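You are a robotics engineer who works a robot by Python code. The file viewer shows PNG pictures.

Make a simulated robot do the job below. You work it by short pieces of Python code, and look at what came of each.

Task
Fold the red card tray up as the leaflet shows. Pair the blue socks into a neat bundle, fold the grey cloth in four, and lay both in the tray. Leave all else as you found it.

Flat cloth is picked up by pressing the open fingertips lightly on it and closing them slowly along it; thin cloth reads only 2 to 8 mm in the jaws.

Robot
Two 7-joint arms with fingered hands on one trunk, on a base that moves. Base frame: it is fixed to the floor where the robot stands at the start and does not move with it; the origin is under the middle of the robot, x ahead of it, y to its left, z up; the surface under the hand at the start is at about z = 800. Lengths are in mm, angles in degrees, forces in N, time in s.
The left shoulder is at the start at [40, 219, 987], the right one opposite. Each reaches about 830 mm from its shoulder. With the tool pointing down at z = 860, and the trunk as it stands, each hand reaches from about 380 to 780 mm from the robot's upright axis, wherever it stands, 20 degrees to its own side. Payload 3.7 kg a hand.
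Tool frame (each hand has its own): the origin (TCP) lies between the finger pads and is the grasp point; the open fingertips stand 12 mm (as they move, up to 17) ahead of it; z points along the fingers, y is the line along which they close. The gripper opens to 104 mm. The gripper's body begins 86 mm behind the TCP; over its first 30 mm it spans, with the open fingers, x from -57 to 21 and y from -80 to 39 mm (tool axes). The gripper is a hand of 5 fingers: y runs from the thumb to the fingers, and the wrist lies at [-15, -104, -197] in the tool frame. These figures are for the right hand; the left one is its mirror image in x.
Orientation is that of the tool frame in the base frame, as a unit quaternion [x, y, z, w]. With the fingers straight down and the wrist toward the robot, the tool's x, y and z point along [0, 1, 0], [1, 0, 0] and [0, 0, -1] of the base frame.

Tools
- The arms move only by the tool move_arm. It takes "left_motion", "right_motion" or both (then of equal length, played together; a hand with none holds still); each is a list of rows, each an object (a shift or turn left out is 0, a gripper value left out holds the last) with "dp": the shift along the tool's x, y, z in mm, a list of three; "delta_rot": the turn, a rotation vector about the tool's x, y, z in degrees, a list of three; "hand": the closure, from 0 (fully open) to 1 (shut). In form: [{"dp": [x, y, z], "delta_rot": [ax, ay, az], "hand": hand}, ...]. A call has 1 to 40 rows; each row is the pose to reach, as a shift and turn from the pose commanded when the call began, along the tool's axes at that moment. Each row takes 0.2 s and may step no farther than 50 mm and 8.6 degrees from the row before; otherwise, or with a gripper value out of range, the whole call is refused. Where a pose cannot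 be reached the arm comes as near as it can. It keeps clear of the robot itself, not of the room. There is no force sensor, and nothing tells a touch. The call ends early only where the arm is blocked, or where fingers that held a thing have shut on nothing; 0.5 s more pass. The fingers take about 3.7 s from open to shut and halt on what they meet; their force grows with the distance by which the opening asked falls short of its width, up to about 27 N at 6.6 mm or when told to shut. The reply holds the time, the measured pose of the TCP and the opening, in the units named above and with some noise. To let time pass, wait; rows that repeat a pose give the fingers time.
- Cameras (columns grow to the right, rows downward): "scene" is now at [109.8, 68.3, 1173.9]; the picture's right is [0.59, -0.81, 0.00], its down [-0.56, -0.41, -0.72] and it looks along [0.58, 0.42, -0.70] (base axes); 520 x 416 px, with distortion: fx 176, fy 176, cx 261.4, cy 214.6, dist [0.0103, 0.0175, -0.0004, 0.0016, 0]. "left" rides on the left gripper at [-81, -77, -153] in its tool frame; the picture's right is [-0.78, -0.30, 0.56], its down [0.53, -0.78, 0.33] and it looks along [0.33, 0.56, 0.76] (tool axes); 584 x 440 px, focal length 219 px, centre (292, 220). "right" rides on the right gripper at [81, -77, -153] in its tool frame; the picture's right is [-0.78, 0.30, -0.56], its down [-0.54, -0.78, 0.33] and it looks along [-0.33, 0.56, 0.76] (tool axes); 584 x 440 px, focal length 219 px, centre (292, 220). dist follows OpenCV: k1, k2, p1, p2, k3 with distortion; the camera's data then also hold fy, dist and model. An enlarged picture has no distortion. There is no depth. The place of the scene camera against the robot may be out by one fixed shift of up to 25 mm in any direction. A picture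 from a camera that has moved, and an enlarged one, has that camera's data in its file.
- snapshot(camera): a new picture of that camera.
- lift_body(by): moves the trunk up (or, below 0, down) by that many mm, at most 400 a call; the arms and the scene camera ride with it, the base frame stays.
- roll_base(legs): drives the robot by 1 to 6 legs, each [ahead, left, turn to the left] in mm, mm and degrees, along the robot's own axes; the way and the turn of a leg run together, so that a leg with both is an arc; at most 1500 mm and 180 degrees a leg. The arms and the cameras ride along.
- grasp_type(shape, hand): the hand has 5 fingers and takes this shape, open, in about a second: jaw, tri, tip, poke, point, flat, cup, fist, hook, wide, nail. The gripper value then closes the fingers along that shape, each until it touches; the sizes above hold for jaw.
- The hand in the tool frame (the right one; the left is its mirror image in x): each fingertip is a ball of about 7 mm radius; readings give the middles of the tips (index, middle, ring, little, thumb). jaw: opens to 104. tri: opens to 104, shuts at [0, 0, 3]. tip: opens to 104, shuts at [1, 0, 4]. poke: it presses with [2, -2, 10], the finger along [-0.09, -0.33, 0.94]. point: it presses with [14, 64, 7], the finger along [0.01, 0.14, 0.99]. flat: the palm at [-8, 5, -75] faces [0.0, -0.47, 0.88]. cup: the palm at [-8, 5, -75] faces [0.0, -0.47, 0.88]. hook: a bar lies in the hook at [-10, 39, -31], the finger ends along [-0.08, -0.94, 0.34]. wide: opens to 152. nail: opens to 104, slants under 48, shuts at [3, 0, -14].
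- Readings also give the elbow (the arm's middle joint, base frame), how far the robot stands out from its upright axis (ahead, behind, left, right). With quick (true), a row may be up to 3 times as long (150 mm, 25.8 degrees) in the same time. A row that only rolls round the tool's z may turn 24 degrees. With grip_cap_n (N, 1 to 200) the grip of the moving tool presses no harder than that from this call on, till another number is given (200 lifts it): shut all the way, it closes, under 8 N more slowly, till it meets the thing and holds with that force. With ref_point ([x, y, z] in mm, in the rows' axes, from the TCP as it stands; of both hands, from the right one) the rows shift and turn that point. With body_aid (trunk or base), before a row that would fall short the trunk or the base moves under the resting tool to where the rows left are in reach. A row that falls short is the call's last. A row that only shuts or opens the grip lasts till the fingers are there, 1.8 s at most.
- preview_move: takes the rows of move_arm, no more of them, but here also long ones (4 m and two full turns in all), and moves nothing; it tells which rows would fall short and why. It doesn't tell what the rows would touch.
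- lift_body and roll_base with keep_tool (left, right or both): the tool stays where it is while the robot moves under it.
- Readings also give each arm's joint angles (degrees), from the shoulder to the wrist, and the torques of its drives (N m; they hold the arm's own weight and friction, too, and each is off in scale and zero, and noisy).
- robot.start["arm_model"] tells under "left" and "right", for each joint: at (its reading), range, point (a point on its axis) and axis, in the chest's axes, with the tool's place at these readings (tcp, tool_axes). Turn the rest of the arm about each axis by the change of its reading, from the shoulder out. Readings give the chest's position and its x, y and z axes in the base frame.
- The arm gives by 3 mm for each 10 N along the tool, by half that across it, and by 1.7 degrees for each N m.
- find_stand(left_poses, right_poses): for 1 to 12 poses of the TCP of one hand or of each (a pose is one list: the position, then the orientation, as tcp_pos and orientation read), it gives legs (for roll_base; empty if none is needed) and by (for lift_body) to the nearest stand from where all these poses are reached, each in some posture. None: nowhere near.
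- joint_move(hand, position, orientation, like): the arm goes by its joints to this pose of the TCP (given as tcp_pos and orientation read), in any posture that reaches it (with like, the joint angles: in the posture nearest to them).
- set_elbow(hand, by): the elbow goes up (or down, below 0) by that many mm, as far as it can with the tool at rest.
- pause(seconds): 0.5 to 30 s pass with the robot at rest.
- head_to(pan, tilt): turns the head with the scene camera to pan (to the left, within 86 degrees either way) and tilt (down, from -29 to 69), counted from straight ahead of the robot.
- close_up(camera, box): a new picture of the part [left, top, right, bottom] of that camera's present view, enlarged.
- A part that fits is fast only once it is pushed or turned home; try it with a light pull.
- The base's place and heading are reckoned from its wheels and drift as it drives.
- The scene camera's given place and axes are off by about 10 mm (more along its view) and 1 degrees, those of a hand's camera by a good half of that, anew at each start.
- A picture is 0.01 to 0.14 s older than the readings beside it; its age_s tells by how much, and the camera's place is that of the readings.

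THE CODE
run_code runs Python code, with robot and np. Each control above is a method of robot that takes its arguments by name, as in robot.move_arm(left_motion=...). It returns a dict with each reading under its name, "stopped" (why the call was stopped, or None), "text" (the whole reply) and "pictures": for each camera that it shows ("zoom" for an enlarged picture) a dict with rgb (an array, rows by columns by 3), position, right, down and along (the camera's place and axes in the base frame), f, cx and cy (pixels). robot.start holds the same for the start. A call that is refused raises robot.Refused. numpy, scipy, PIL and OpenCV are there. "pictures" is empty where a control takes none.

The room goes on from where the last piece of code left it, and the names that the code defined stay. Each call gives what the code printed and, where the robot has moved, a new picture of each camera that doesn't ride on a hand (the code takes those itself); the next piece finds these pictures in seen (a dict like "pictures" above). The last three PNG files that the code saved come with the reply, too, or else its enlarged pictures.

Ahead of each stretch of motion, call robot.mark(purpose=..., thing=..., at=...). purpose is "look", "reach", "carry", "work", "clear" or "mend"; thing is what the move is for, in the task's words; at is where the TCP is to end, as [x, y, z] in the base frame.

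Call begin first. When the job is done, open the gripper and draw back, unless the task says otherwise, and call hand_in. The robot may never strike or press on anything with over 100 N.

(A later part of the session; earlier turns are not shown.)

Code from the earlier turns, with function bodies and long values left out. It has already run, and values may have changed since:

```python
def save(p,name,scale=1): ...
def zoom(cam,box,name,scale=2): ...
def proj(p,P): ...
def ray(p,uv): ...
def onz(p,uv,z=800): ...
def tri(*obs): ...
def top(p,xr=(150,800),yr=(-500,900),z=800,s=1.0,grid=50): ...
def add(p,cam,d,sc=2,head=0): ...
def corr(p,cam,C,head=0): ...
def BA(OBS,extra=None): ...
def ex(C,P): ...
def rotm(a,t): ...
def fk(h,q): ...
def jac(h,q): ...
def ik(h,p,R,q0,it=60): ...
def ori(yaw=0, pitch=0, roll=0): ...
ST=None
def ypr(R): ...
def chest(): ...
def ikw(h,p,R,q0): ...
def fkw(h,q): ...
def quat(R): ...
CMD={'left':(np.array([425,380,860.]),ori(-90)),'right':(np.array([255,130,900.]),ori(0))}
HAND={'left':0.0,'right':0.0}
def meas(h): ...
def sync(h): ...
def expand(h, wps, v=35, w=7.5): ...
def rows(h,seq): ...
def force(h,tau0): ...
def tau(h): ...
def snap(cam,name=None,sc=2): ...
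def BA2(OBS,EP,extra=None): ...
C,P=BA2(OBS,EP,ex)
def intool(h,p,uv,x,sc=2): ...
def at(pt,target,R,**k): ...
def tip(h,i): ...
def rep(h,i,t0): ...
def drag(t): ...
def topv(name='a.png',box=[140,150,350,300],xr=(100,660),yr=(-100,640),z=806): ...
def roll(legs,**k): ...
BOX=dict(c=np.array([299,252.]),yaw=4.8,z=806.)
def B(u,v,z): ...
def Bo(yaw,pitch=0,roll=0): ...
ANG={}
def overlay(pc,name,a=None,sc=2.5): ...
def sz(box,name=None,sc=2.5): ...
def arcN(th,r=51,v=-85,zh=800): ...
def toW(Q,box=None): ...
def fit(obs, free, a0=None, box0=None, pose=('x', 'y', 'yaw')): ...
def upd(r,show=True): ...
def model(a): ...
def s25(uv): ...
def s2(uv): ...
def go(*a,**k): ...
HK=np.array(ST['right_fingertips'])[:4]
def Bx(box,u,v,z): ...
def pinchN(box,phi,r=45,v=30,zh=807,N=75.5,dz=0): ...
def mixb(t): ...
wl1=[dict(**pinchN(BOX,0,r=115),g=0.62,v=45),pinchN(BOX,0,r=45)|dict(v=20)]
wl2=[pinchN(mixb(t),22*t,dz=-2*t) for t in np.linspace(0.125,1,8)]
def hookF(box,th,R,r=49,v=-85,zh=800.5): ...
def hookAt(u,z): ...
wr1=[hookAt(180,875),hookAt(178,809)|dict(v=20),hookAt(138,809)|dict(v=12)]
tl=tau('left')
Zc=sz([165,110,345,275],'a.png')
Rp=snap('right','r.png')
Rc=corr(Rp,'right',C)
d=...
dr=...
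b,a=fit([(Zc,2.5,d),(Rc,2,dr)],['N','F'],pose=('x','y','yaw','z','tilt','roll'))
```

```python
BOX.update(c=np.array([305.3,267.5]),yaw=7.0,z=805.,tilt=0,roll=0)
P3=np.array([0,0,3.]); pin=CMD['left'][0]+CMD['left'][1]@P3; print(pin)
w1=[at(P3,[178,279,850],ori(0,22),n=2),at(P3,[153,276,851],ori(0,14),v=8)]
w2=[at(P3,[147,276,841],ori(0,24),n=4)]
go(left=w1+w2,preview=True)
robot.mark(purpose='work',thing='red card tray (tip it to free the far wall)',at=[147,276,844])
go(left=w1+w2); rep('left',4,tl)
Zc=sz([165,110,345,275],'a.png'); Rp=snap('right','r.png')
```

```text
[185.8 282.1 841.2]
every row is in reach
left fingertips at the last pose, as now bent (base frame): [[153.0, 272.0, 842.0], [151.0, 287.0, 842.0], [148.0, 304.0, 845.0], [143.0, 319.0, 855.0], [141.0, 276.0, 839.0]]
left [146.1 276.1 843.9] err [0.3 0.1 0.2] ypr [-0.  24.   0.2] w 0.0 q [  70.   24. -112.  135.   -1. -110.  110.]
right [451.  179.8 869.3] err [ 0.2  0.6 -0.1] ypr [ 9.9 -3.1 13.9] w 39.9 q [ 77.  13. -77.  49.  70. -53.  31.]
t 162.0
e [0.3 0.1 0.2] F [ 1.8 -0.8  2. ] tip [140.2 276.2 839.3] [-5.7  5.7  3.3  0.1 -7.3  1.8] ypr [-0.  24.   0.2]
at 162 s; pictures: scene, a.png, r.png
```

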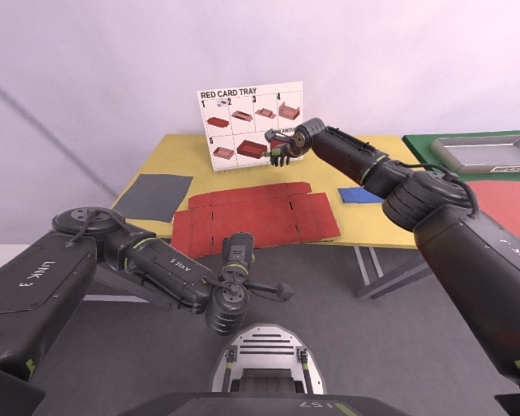

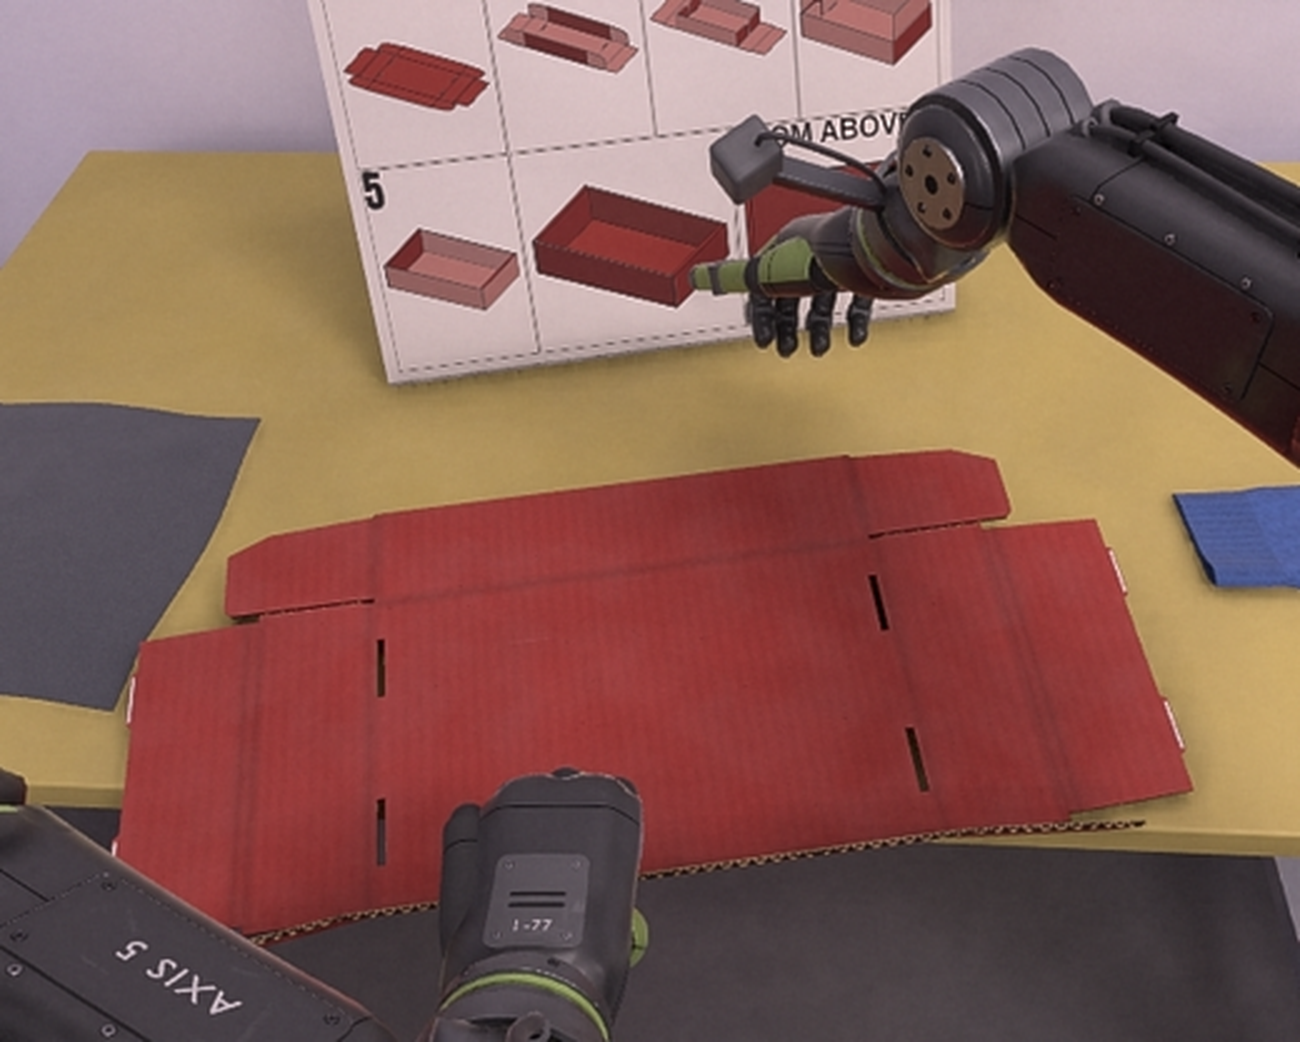

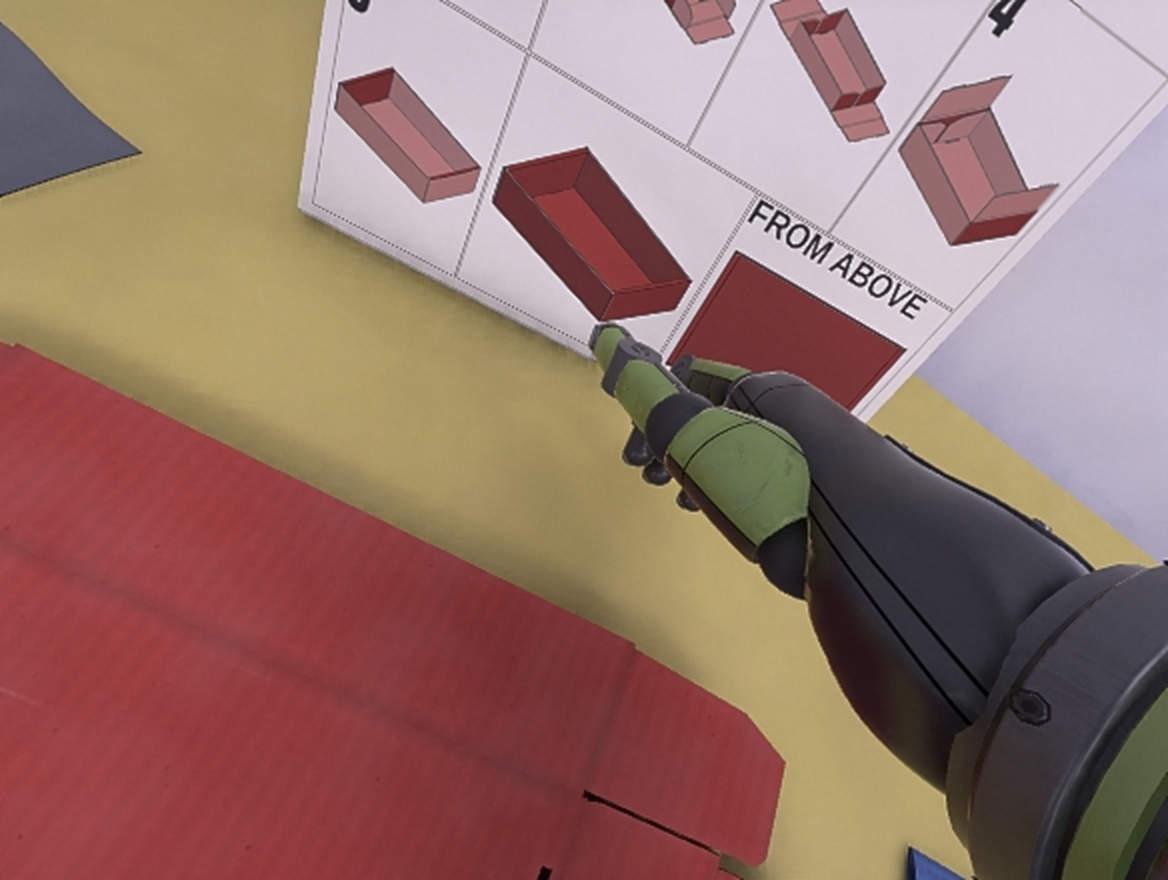

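```python
Rc=corr(Rp,'right',C)
d={('slotLn',0):(386,799),('slotLn',1):(386,865),('slotLf',1):(385,639),('slotLf',0):(385,696),('slotRf',1):(868,576),('slotRf',0):(881,630),('slotRn',0):(905,728),('slotRn',1):(920,792),('iL',2):(141,643),('iR',2):(1095,519),('iR',3):(1193,790),('eFL',3):(228,557),('eFR',3):(995,459),('eNR',3):(1145,823),('F',2):(374,515),('F',3):(849,456)}
dr={('F',2):(17,343),('F',3):(635,643),('eFR',3):(785,762),('eFR',4):(745,712)}
b,a=fit([(Zc,2.5,d),(Rc,2,dr)],['N','F'],pose=('x','y','yaw','z','tilt','roll'))
print(toW(model(a)['F'],b),toW(model(a)['floor'],b)); print(toW([[155,-55,0],[155,-115,0]],b))
```

```text
rms px 1.4 {'c': [256.0, 259.4], 'yaw': 6.9, 'z': 813.2, 'tilt': -9.6, 'roll': -1.6} {'N': 78.4, 'eNL': -6.5, 'eNR': -7.3, 'leaf': 0.0, 'F': -0.1}
[[362.8 125.3 832.5]
 [329.3 415.3 824.6]
 [391.  422.7 835.1]
 [424.5 132.7 843. ]] [[183.  101.1 801.8]
 [363.1 122.8 832.6]
 [329.  417.7 824.5]
 [148.9 396.1 793.8]]
[[414.1 223.1 840.6]
 [420.9 163.5 842.2]]
at 162 s; pictures: none, as the robot has not moved
```

```python
BOX2=dict(c=np.array([256,259.4]),yaw=6.9,z=805.)
Rh=ori(BOX2['yaw']+11,-3,14); T=HK@(rotm([0,0,1],-np.radians(BOX2['yaw']))@Rh).T
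robot.mark(purpose='reach',thing='far long wall of the red card tray',at=hookAt(140,808)['p'].tolist())
go(right=[hookAt(180,850),hookAt(176,808.5)|dict(v=15)],show=False); t0=tau('right')
go(right=[hookAt(139,808.5)|dict(v=10)]); rep('right',1,t0)
Rp=snap('right','r.png'); Zc=sz([165,110,345,275],'a.png')
```

```text
left [145.9 275.5 843.9] err [ 0.1 -0.5  0.2] ypr [ 0.  23.9  0.2] w 0.0 q [  70.   24. -113.  135.    0. -110.  111.]
right [370.5 204.6 802.6] err [ 0.1  0.1 -0.3] ypr [17.8 -3.  14. ] w 39.9 q [ 69.  21. -81.  71.  61. -49.  40.]
t 164.6
e [ 0.1  0.1 -0.3] F [ 0.8 -0.2  0.4] tip [409.6 204.6 808.2] [  7.4  33.1 -16.9  49.   47.6 -41.7] ypr [17.8 -3.  14. ]
at 165 s; pictures: scene, r.png, a.png
```

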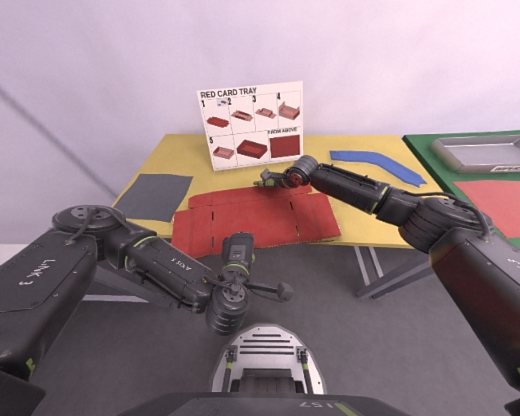

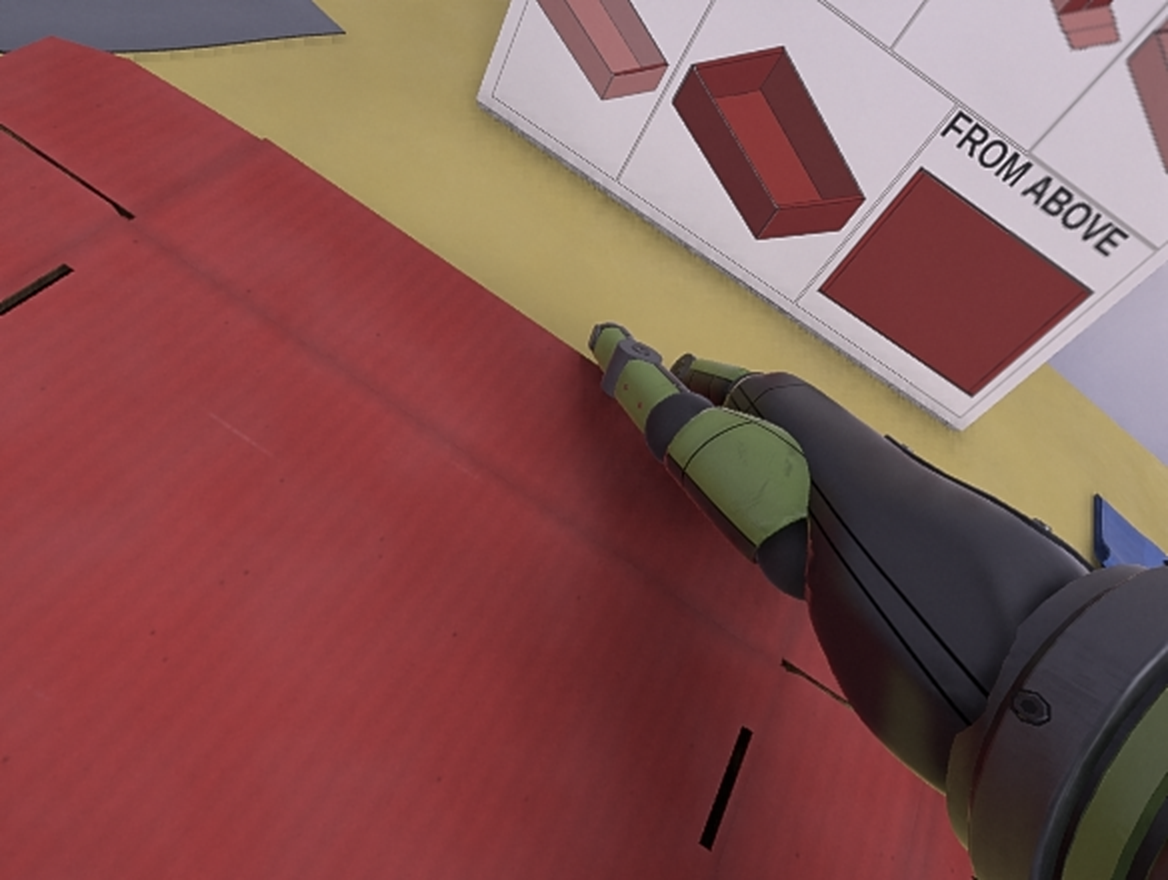

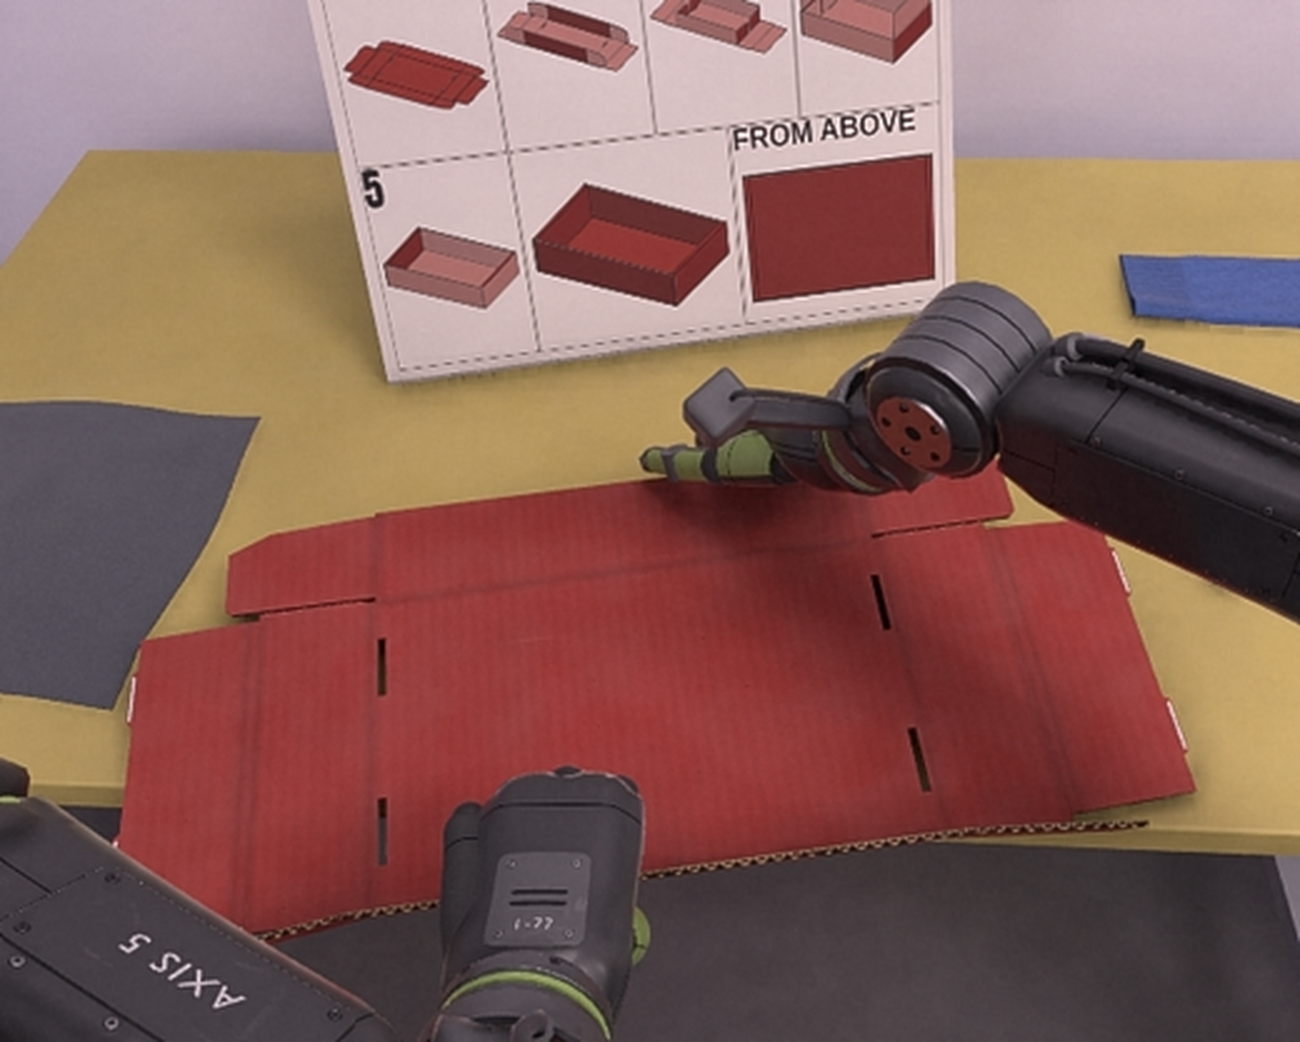

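```python
sh=rotm([0,0,1],np.radians(6.9))@np.array([40,0,0.])
robot.mark(purpose='carry',thing='red card tray',at=[185,281,853])
pr=CMD['right'][0]
go(left=[at(P3,[148,276,849],ori(3,21),n=2),at(P3,np.array([146,276,850])+sh,ori(5,21),n=5)],right=[dict(n=2),dict(p=pr+sh,n=5)],show=False)
BOX2=dict(c=np.array([256,259.4])+sh[:2],yaw=6.9,z=805.)
robot.mark(purpose='reach',thing='red card tray (hold its floor down)',at=Bx(BOX2,-5,58,800).tolist())
pl,Rl=CMD['left']
go(left=[dict(g=0.7),dict(p=pl-Rl[:,2]*45,g=0.55,n=2),dict(p=Bx(BOX2,-45,58,905),R=ori(-60,5),g=0.2),dict(p=Bx(BOX2,-5,58,880),R=ori(BOX2['yaw']-103,0),g=0.0),dict(p=Bx(BOX2,-5,58,835),v=25)])
Rp=snap('right','r.png'); Zc=sz([165,110,345,275],'a.png')
```

```text
left [284.3 320.7 834.5] err [ 0.5 -0.5 -0.5] ypr [-95.8   0.   -0.2] w 151.5 q [  84.   33. -100.   75.  124.  -57.  -68.]
right [410.7 209.3 802.4] err [ 0.6 -0.  -0.5] ypr [17.9 -3.  14. ] w 39.9 q [ 70.  14. -79.  56.  68. -48.  29.]
t 172.2
at 172 s; pictures: scene, r.png, a.png
```

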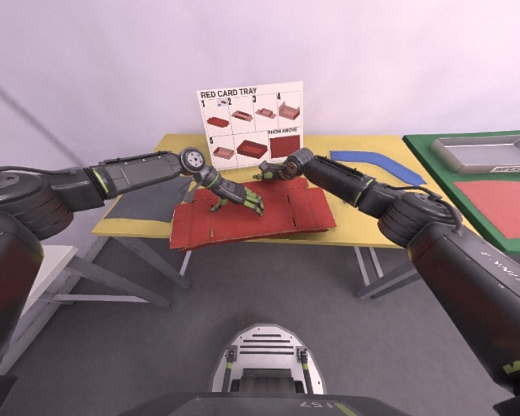

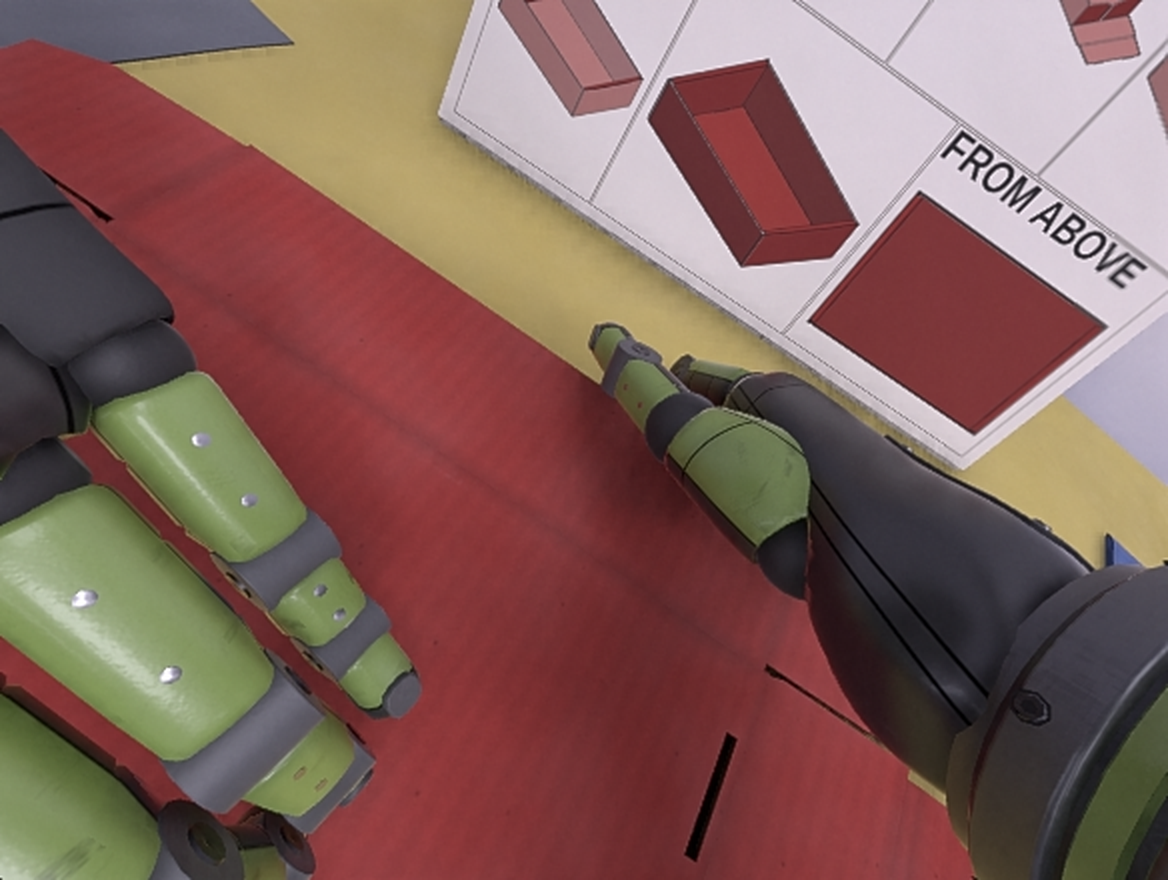

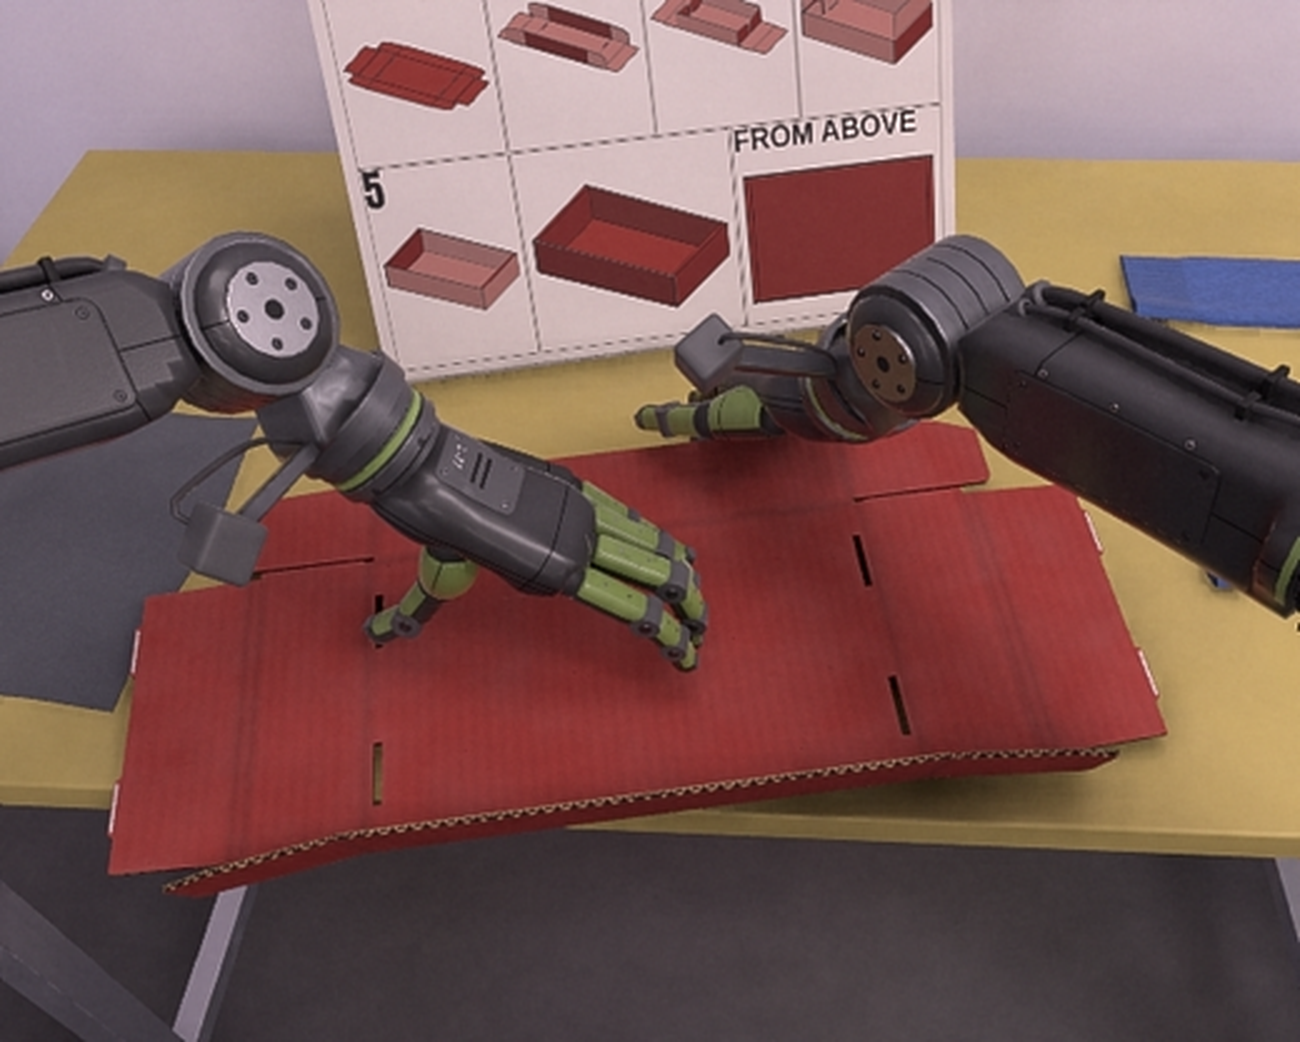

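```python
print(BOX,BOX2,ANG)
ps=snap('scene','s.png')
pl=snap('left','l.png')
pr=snap('right','r.png')
```

```text
{'c': array([305.3, 267.5]), 'yaw': 7.0, 'z': 805.0, 'tilt': 0, 'roll': 0} {'c': array([295.7, 264.2]), 'yaw': 6.9, 'z': 805.0} {'N': np.float64(75.45242725817909), 'eNL': np.float64(-6.466965221043439), 'eNR': np.float64(-7.317530075396533), 'leaf': 0}
at 172 s; pictures: s.png, l.png, r.png
```

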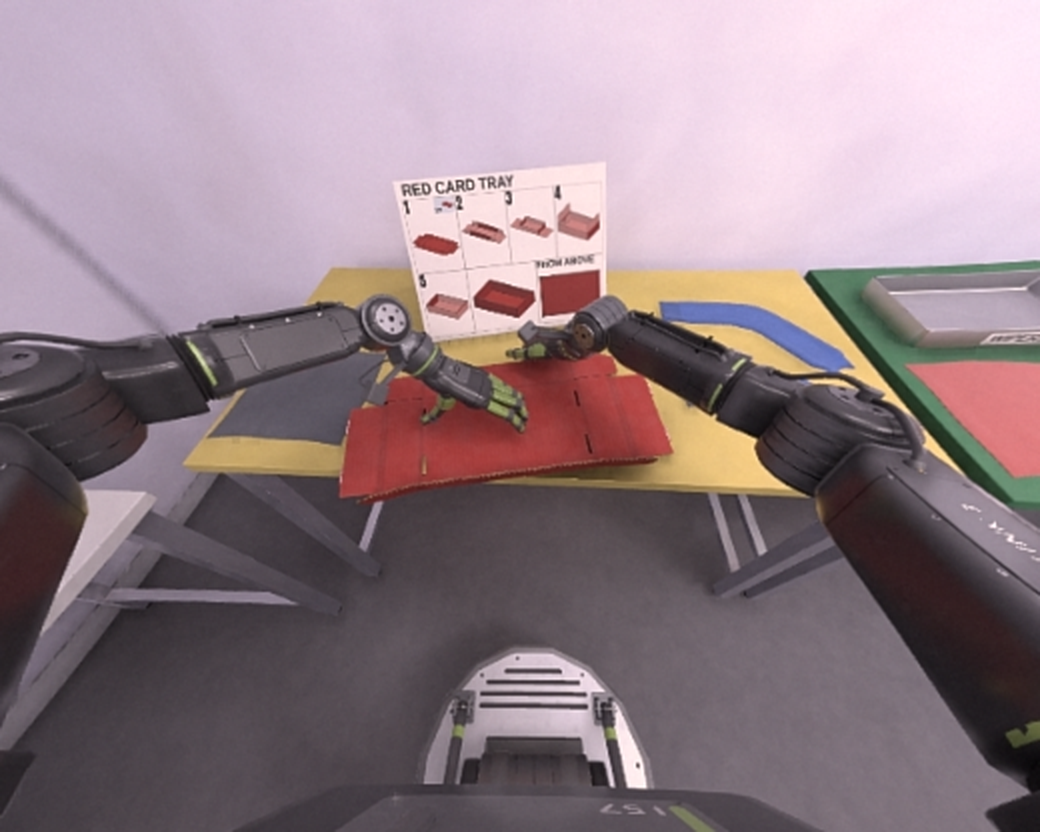

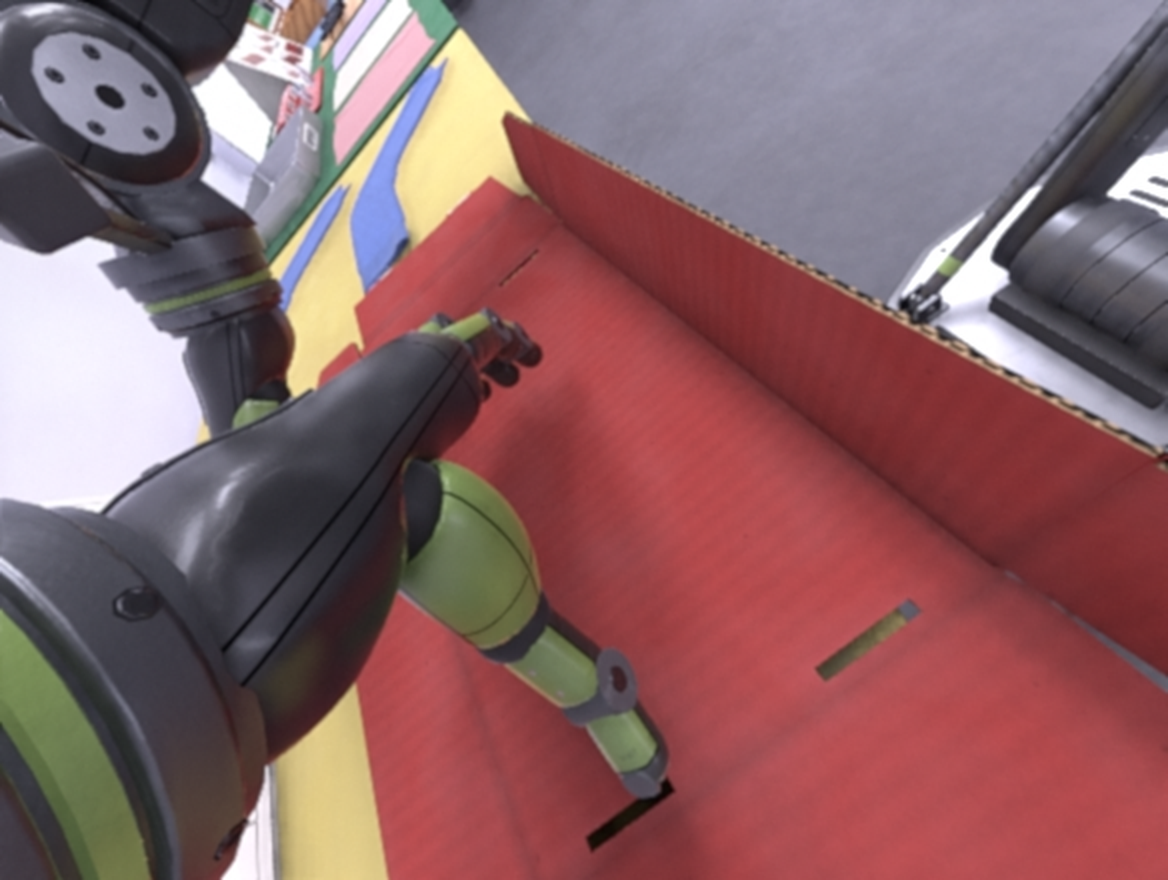

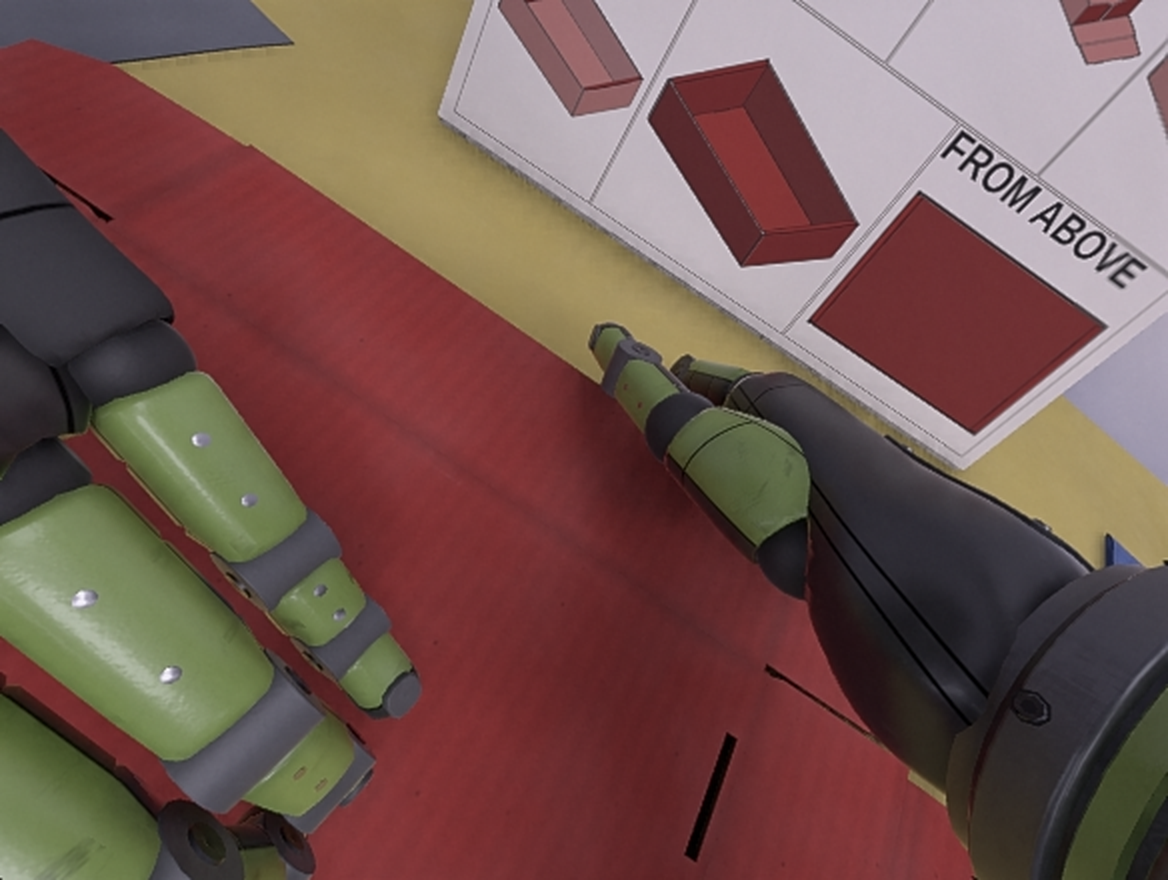

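```python
print(HK); print(ST.keys())
print(ST['left_fingertips'],ST['right_fingertips'])
pz=sz([165,110,345,275],'z.png')
```

```text
[[  7.6  33.5 -17.1]
 [ -9.8  36.9 -10.2]
 [-28.9  31.1 -14.8]
 [-46.5  21.5 -30. ]]
dict_keys(['stopped', 'text', 'time_s', 'left_tcp_pos', 'left_orientation', 'left_width', 'left_shape', 'left_fingertips', 'left_joint angles', 'left_joint torques', 'left_elbow', 'right_tcp_pos', 'right_orientation', 'right_width', 'right_shape', 'right_fingertips', 'right_joint angles', 'right_joint torques', 'right_elbow', "left joints allow a turn about the tool's z of", 'trunk travel left (down, up)', 'robot x, y, heading', 'stands out', 'chest position', 'chest axes', 'head pan, tilt', 'pictures'])
[[-6.0, 83.2, -13.9], [11.1, 84.5, -12.6], [27.5, 82.9, -15.5], [44.4, 77.5, -37.1], [-0.3, -82.8, -15.0]] [[9.1, 33.1, -16.3], [-9.8, 36.9, -10.2], [-28.9, 31.1, -14.8], [-46.5, 21.5, -30.0], [49.0, 47.6, -41.7]]
at 172 s; pictures: z.png
```

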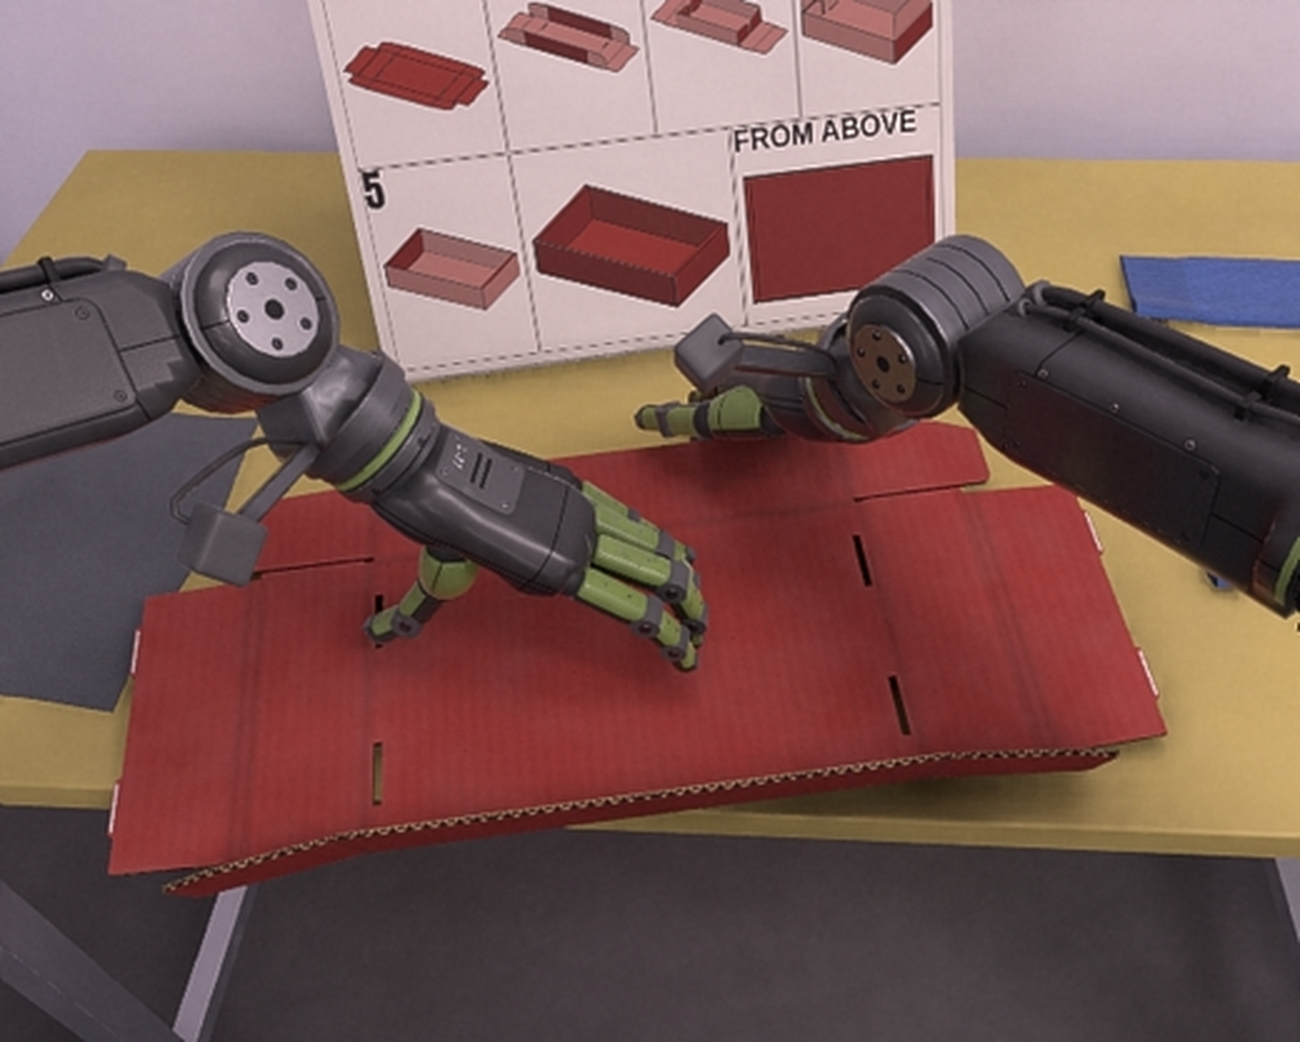

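```python
d={('slotLn',0):(382,743),('slotLn',1):(383,803),('slotLf',1):(383,596),('slotRn',0):(890,677),('slotRn',1):(902,733),('slotRf',1):(853,535),('slotRf',0):(863,586),
('iL',3):(110,872),('iL',2):(146,598),('iR',3):(1166,734),('iR',2):(1072,487)}
b,a=fit([(pz,2.5,d)],[],a0=ANG,box0=dict(BOX2,tilt=-7,z=815,roll=0),pose=('x','y','yaw','tilt','z','roll'))
BOXt=b
for i in range(5): print('L',i,tip('left',i).round(1),'R',tip('right',i).round(1))
print(CMD['left'][0],CMD['right'][0],HAND)
```

```text
rms px 1.52 {'c': [291.0, 265.4], 'yaw': 6.7, 'z': 813.6, 'tilt': -6.8, 'roll': -1.3} {'N': 75.5, 'eNL': -6.5, 'eNR': -7.3, 'leaf': 0.0}
L 0 [269.9 238.5 848.4] R [441.5 224.4 818.7]
L 1 [286.8 235.5 847.1] R [449.8 209.4 808. ]
L 2 [303.3 235.4 849.9] R [450.3 188.9 808.1]
L 3 [320.7 239.1 871.4] R [448.1 166.3 819.1]
L 4 [292.5 403.1 849.5] R [447.  260.4 852.2]
[283.8 321.2 835. ] [410.1 209.3 802.9] {'left': 0.0, 'right': 0.0}
at 172 s; pictures: none, as the robot has not moved
```

```python
BOX2=dict(c=np.array([292.,265.3]),yaw=6.7,z=805.)
tL=tau('left'); tR=tau('right')
pL,RL=CMD['left']
w=[hookF(BOX2,th,Rh) for th in (35,50,65)]
print([x['p'].round(1) for x in w])
robot.mark(purpose='work',thing='far long wall of the red card tray',at=w[-1]['p'].round().tolist())
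p0=CMD['right'][0]
go(left=[dict(p=pL+[0,0,-8],R=RL,n=2),dict(p=[pL[0],pL[1],803],R=RL,n=3),dict(p=[pL[0],pL[1],788],R=RL,n=3)],
   right=[dict(p=(p0+w[0]['p'])/2,R=Rh,n=2),dict(w[0],n=3),dict(w[0],n=1),dict(w[1],n=3),dict(w[2],n=3)])
rep('left',1,tL); rep('right',1,tR)
pz=sz([165,110,345,275],'z.png'); pr=snap('right','r.png')
```

```text
[array([403.9, 209.6, 804.7]), array([397. , 208.8, 815.7]), array([387.6, 207.7, 824.6])]
left [285.8 319.6 799.9] err [ 2.  -1.6 11.9] ypr [-96.2   1.5   0.7] w 152.1 q [ 79.  32. -98.  72. 123. -55. -72.]
right [386.6 206.3 819.2] err [-1.  -1.4 -5.4] ypr [17.8 -3.8 14.2] w 39.9 q [ 71.  19. -81.  66.  66. -50.  36.]
t 175.1
e [ 2.  -1.6 11.9] F [-2.2  2.1 21.3] tip [286.7 234.9 816.5] [ -5.9  83.  -15.3  -0.4 -83.4 -16.4] ypr [-96.2   1.5   0.7]
e [-1.  -1.4 -5.4] F [ 2.8 -0.4 -7.6] tip [425.8 206.3 824.2] [  9.   33.1 -17.2  49.   47.6 -41.7] ypr [17.8 -3.8 14.2]
at 175 s; pictures: scene, z.png, r.png
```

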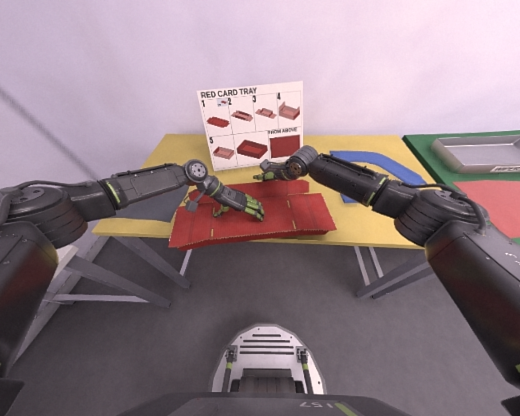

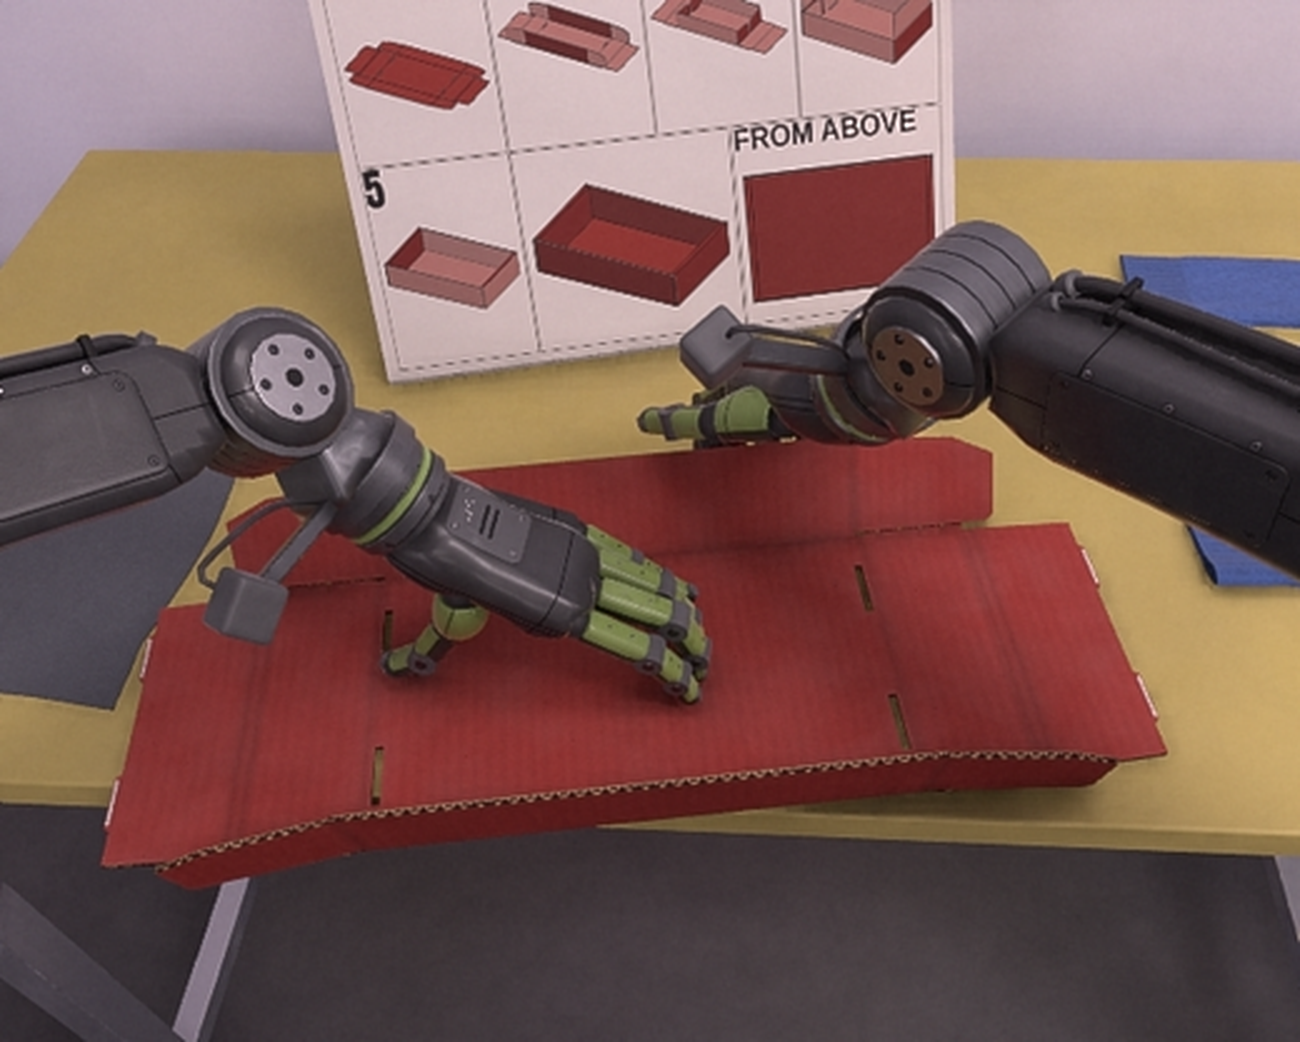

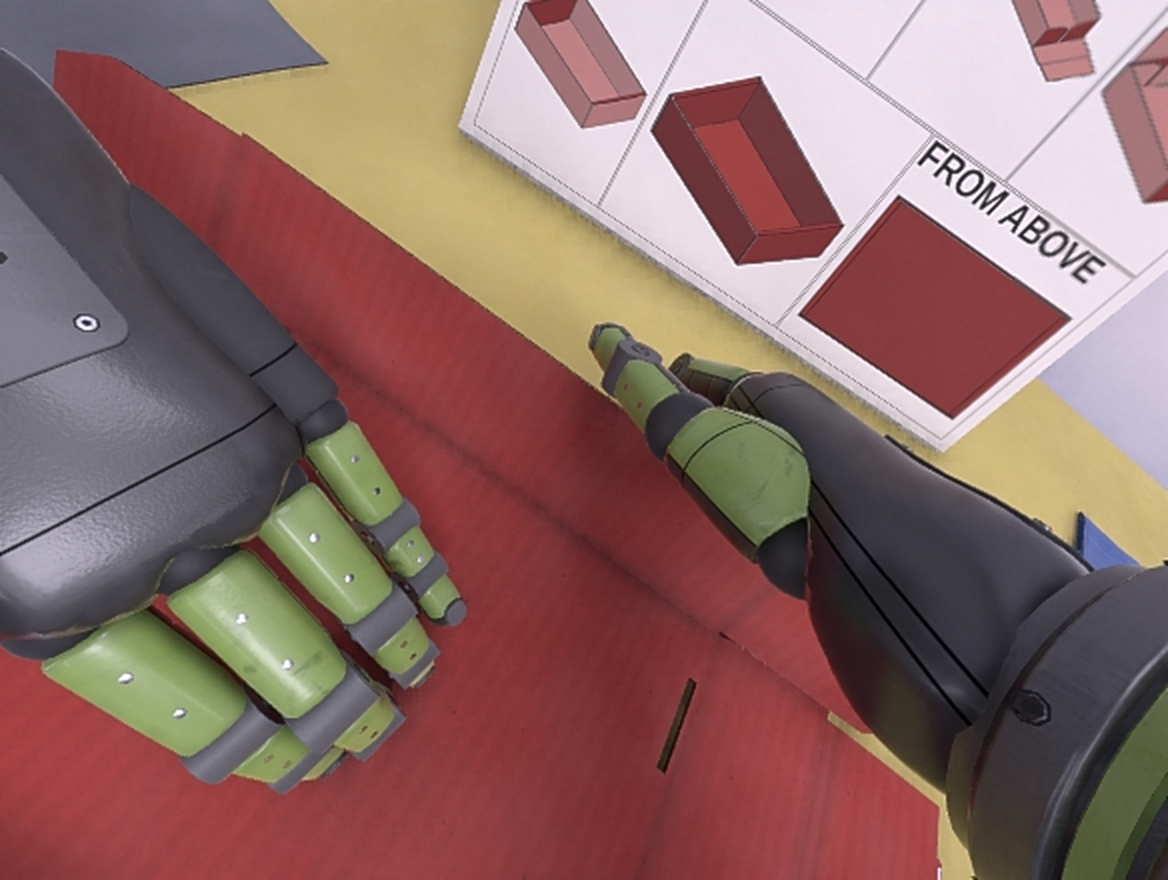

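```python
d={('slotLn',0):(383,747),('slotLn',1):(381,804),('slotLf',1):(392,611),('slotRn',0):(890,695),('slotRn',1):(903,749),('slotRf',1):(854,565),('slotRf',0):(865,611),
('iL',3):(103,863),('iL',2):(160,607),('iR',3):(1167,753),('iR',2):(1070,523),('eFR',3):(992,451),('eFR',4):(958,436),('eFL',3):(228,523),('eFL',4):(270,498)}
b,a=fit([(pz,2.5,d)],['F','eFL','eFR'],a0=dict(ANG,F=45),box0=BOX2,pose=('x','y','yaw','tilt','z'))
def inbox(P,box): 
    return np.r_[rotm([0,0,1],-np.radians(box['yaw']))[:2,:2]@(np.array(P)[:2]-box['c']),P[2]]
for i in range(5):
    q=inbox(tip('right',i),b); print(q.round(1),'r',np.hypot(q[0]-92,q[2]-800.5).round(1),'th',np.degrees(np.arctan2(q[2]-800.5,q[0]-92)).round(1),'L',inbox(tip('left',i),b).round(1))
for th in (80,95,110,125,140,150): print(th,hookF(BOX2,th,Rh)['p'].round(1))
```

```text
rms px 1.7 {'c': [287.1, 264.1], 'yaw': 5.5, 'z': 803.5, 'tilt': -0.0} {'N': 75.5, 'eNL': -6.5, 'eNR': -7.3, 'leaf': 0.0, 'F': 55.9, 'eFL': -1.8, 'eFR': -0.1}
[126.  -55.3 835.8] r 49.1 th 46.1 L [-18.7 -24.3 817.2]
[132.5 -70.8 824.2] r 46.9 th 30.4 L [ -3.2 -29.  816.5]
[131.  -91.2 824.4] r 45.8 th 31.5 L [ 14.  -30.9 817.8]
[ 126.1 -114.3  835.8] r 49.1 th 46.0 L [ 31.5 -28.5 839.5]
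[135.3 -19.7 868.3] r 80.5 th 57.4 L [ 20.3 137.6 814.2]
80 [376.3 206.4 831.1]
95 [363.4 204.9 835.2]
110 [349.  203.2 837.3]
125 [335.4 201.6 837.2]
140 [323.3 200.2 832.3]
150 [316.6 199.4 826.7]
at 175 s; pictures: none, as the robot has not moved
```

```python
BOX2=dict(c=np.array([286.5,264.0]),yaw=5.3,z=805.)
w=[dict(hookF(BOX2,th,Rh),n=2) for th in (75,90,105,120)]
robot.mark(purpose='work',thing='far long wall of the red card tray',at=w[-1]['p'].round().tolist())
go(left=[dict(p=[pL[0],pL[1],785],R=RL,n=2)],right=w)
rep('left',1,tL); rep('right',1,tR)
pz=sz([165,110,345,275],'z.png'); pr=snap('right','r.png')
```

```text
left [285.  318.5 799.2] err [ 1.2 -2.7 14.2] ypr [-96.7   1.5   0.7] w 152.1 q [  79.   32. -100.   71.  124.  -55.  -74.]
right [333.1 199.2 838.8] err [0.9 0.5 1.2] ypr [17.8 -2.9 13.9] w 39.6 q [ 71.  27. -81.  85.  59. -55.  48.]
t 177.2
e [ 1.2 -2.7 14.2] F [-3.8  2.5 25.5] tip [285.4 233.9 815.4] [ -5.9  83.  -15.3  -0.4 -83.4 -16.4] ypr [-96.7   1.5   0.7]
e [0.9 0.5 1.2] F [3.8 1.6 1.6] tip [372.2 199.2 844.4] [  9.   33.1 -17.2  49.   47.6 -41.7] ypr [17.8 -2.9 13.9]
at 177 s; pictures: scene, z.png, r.png
```

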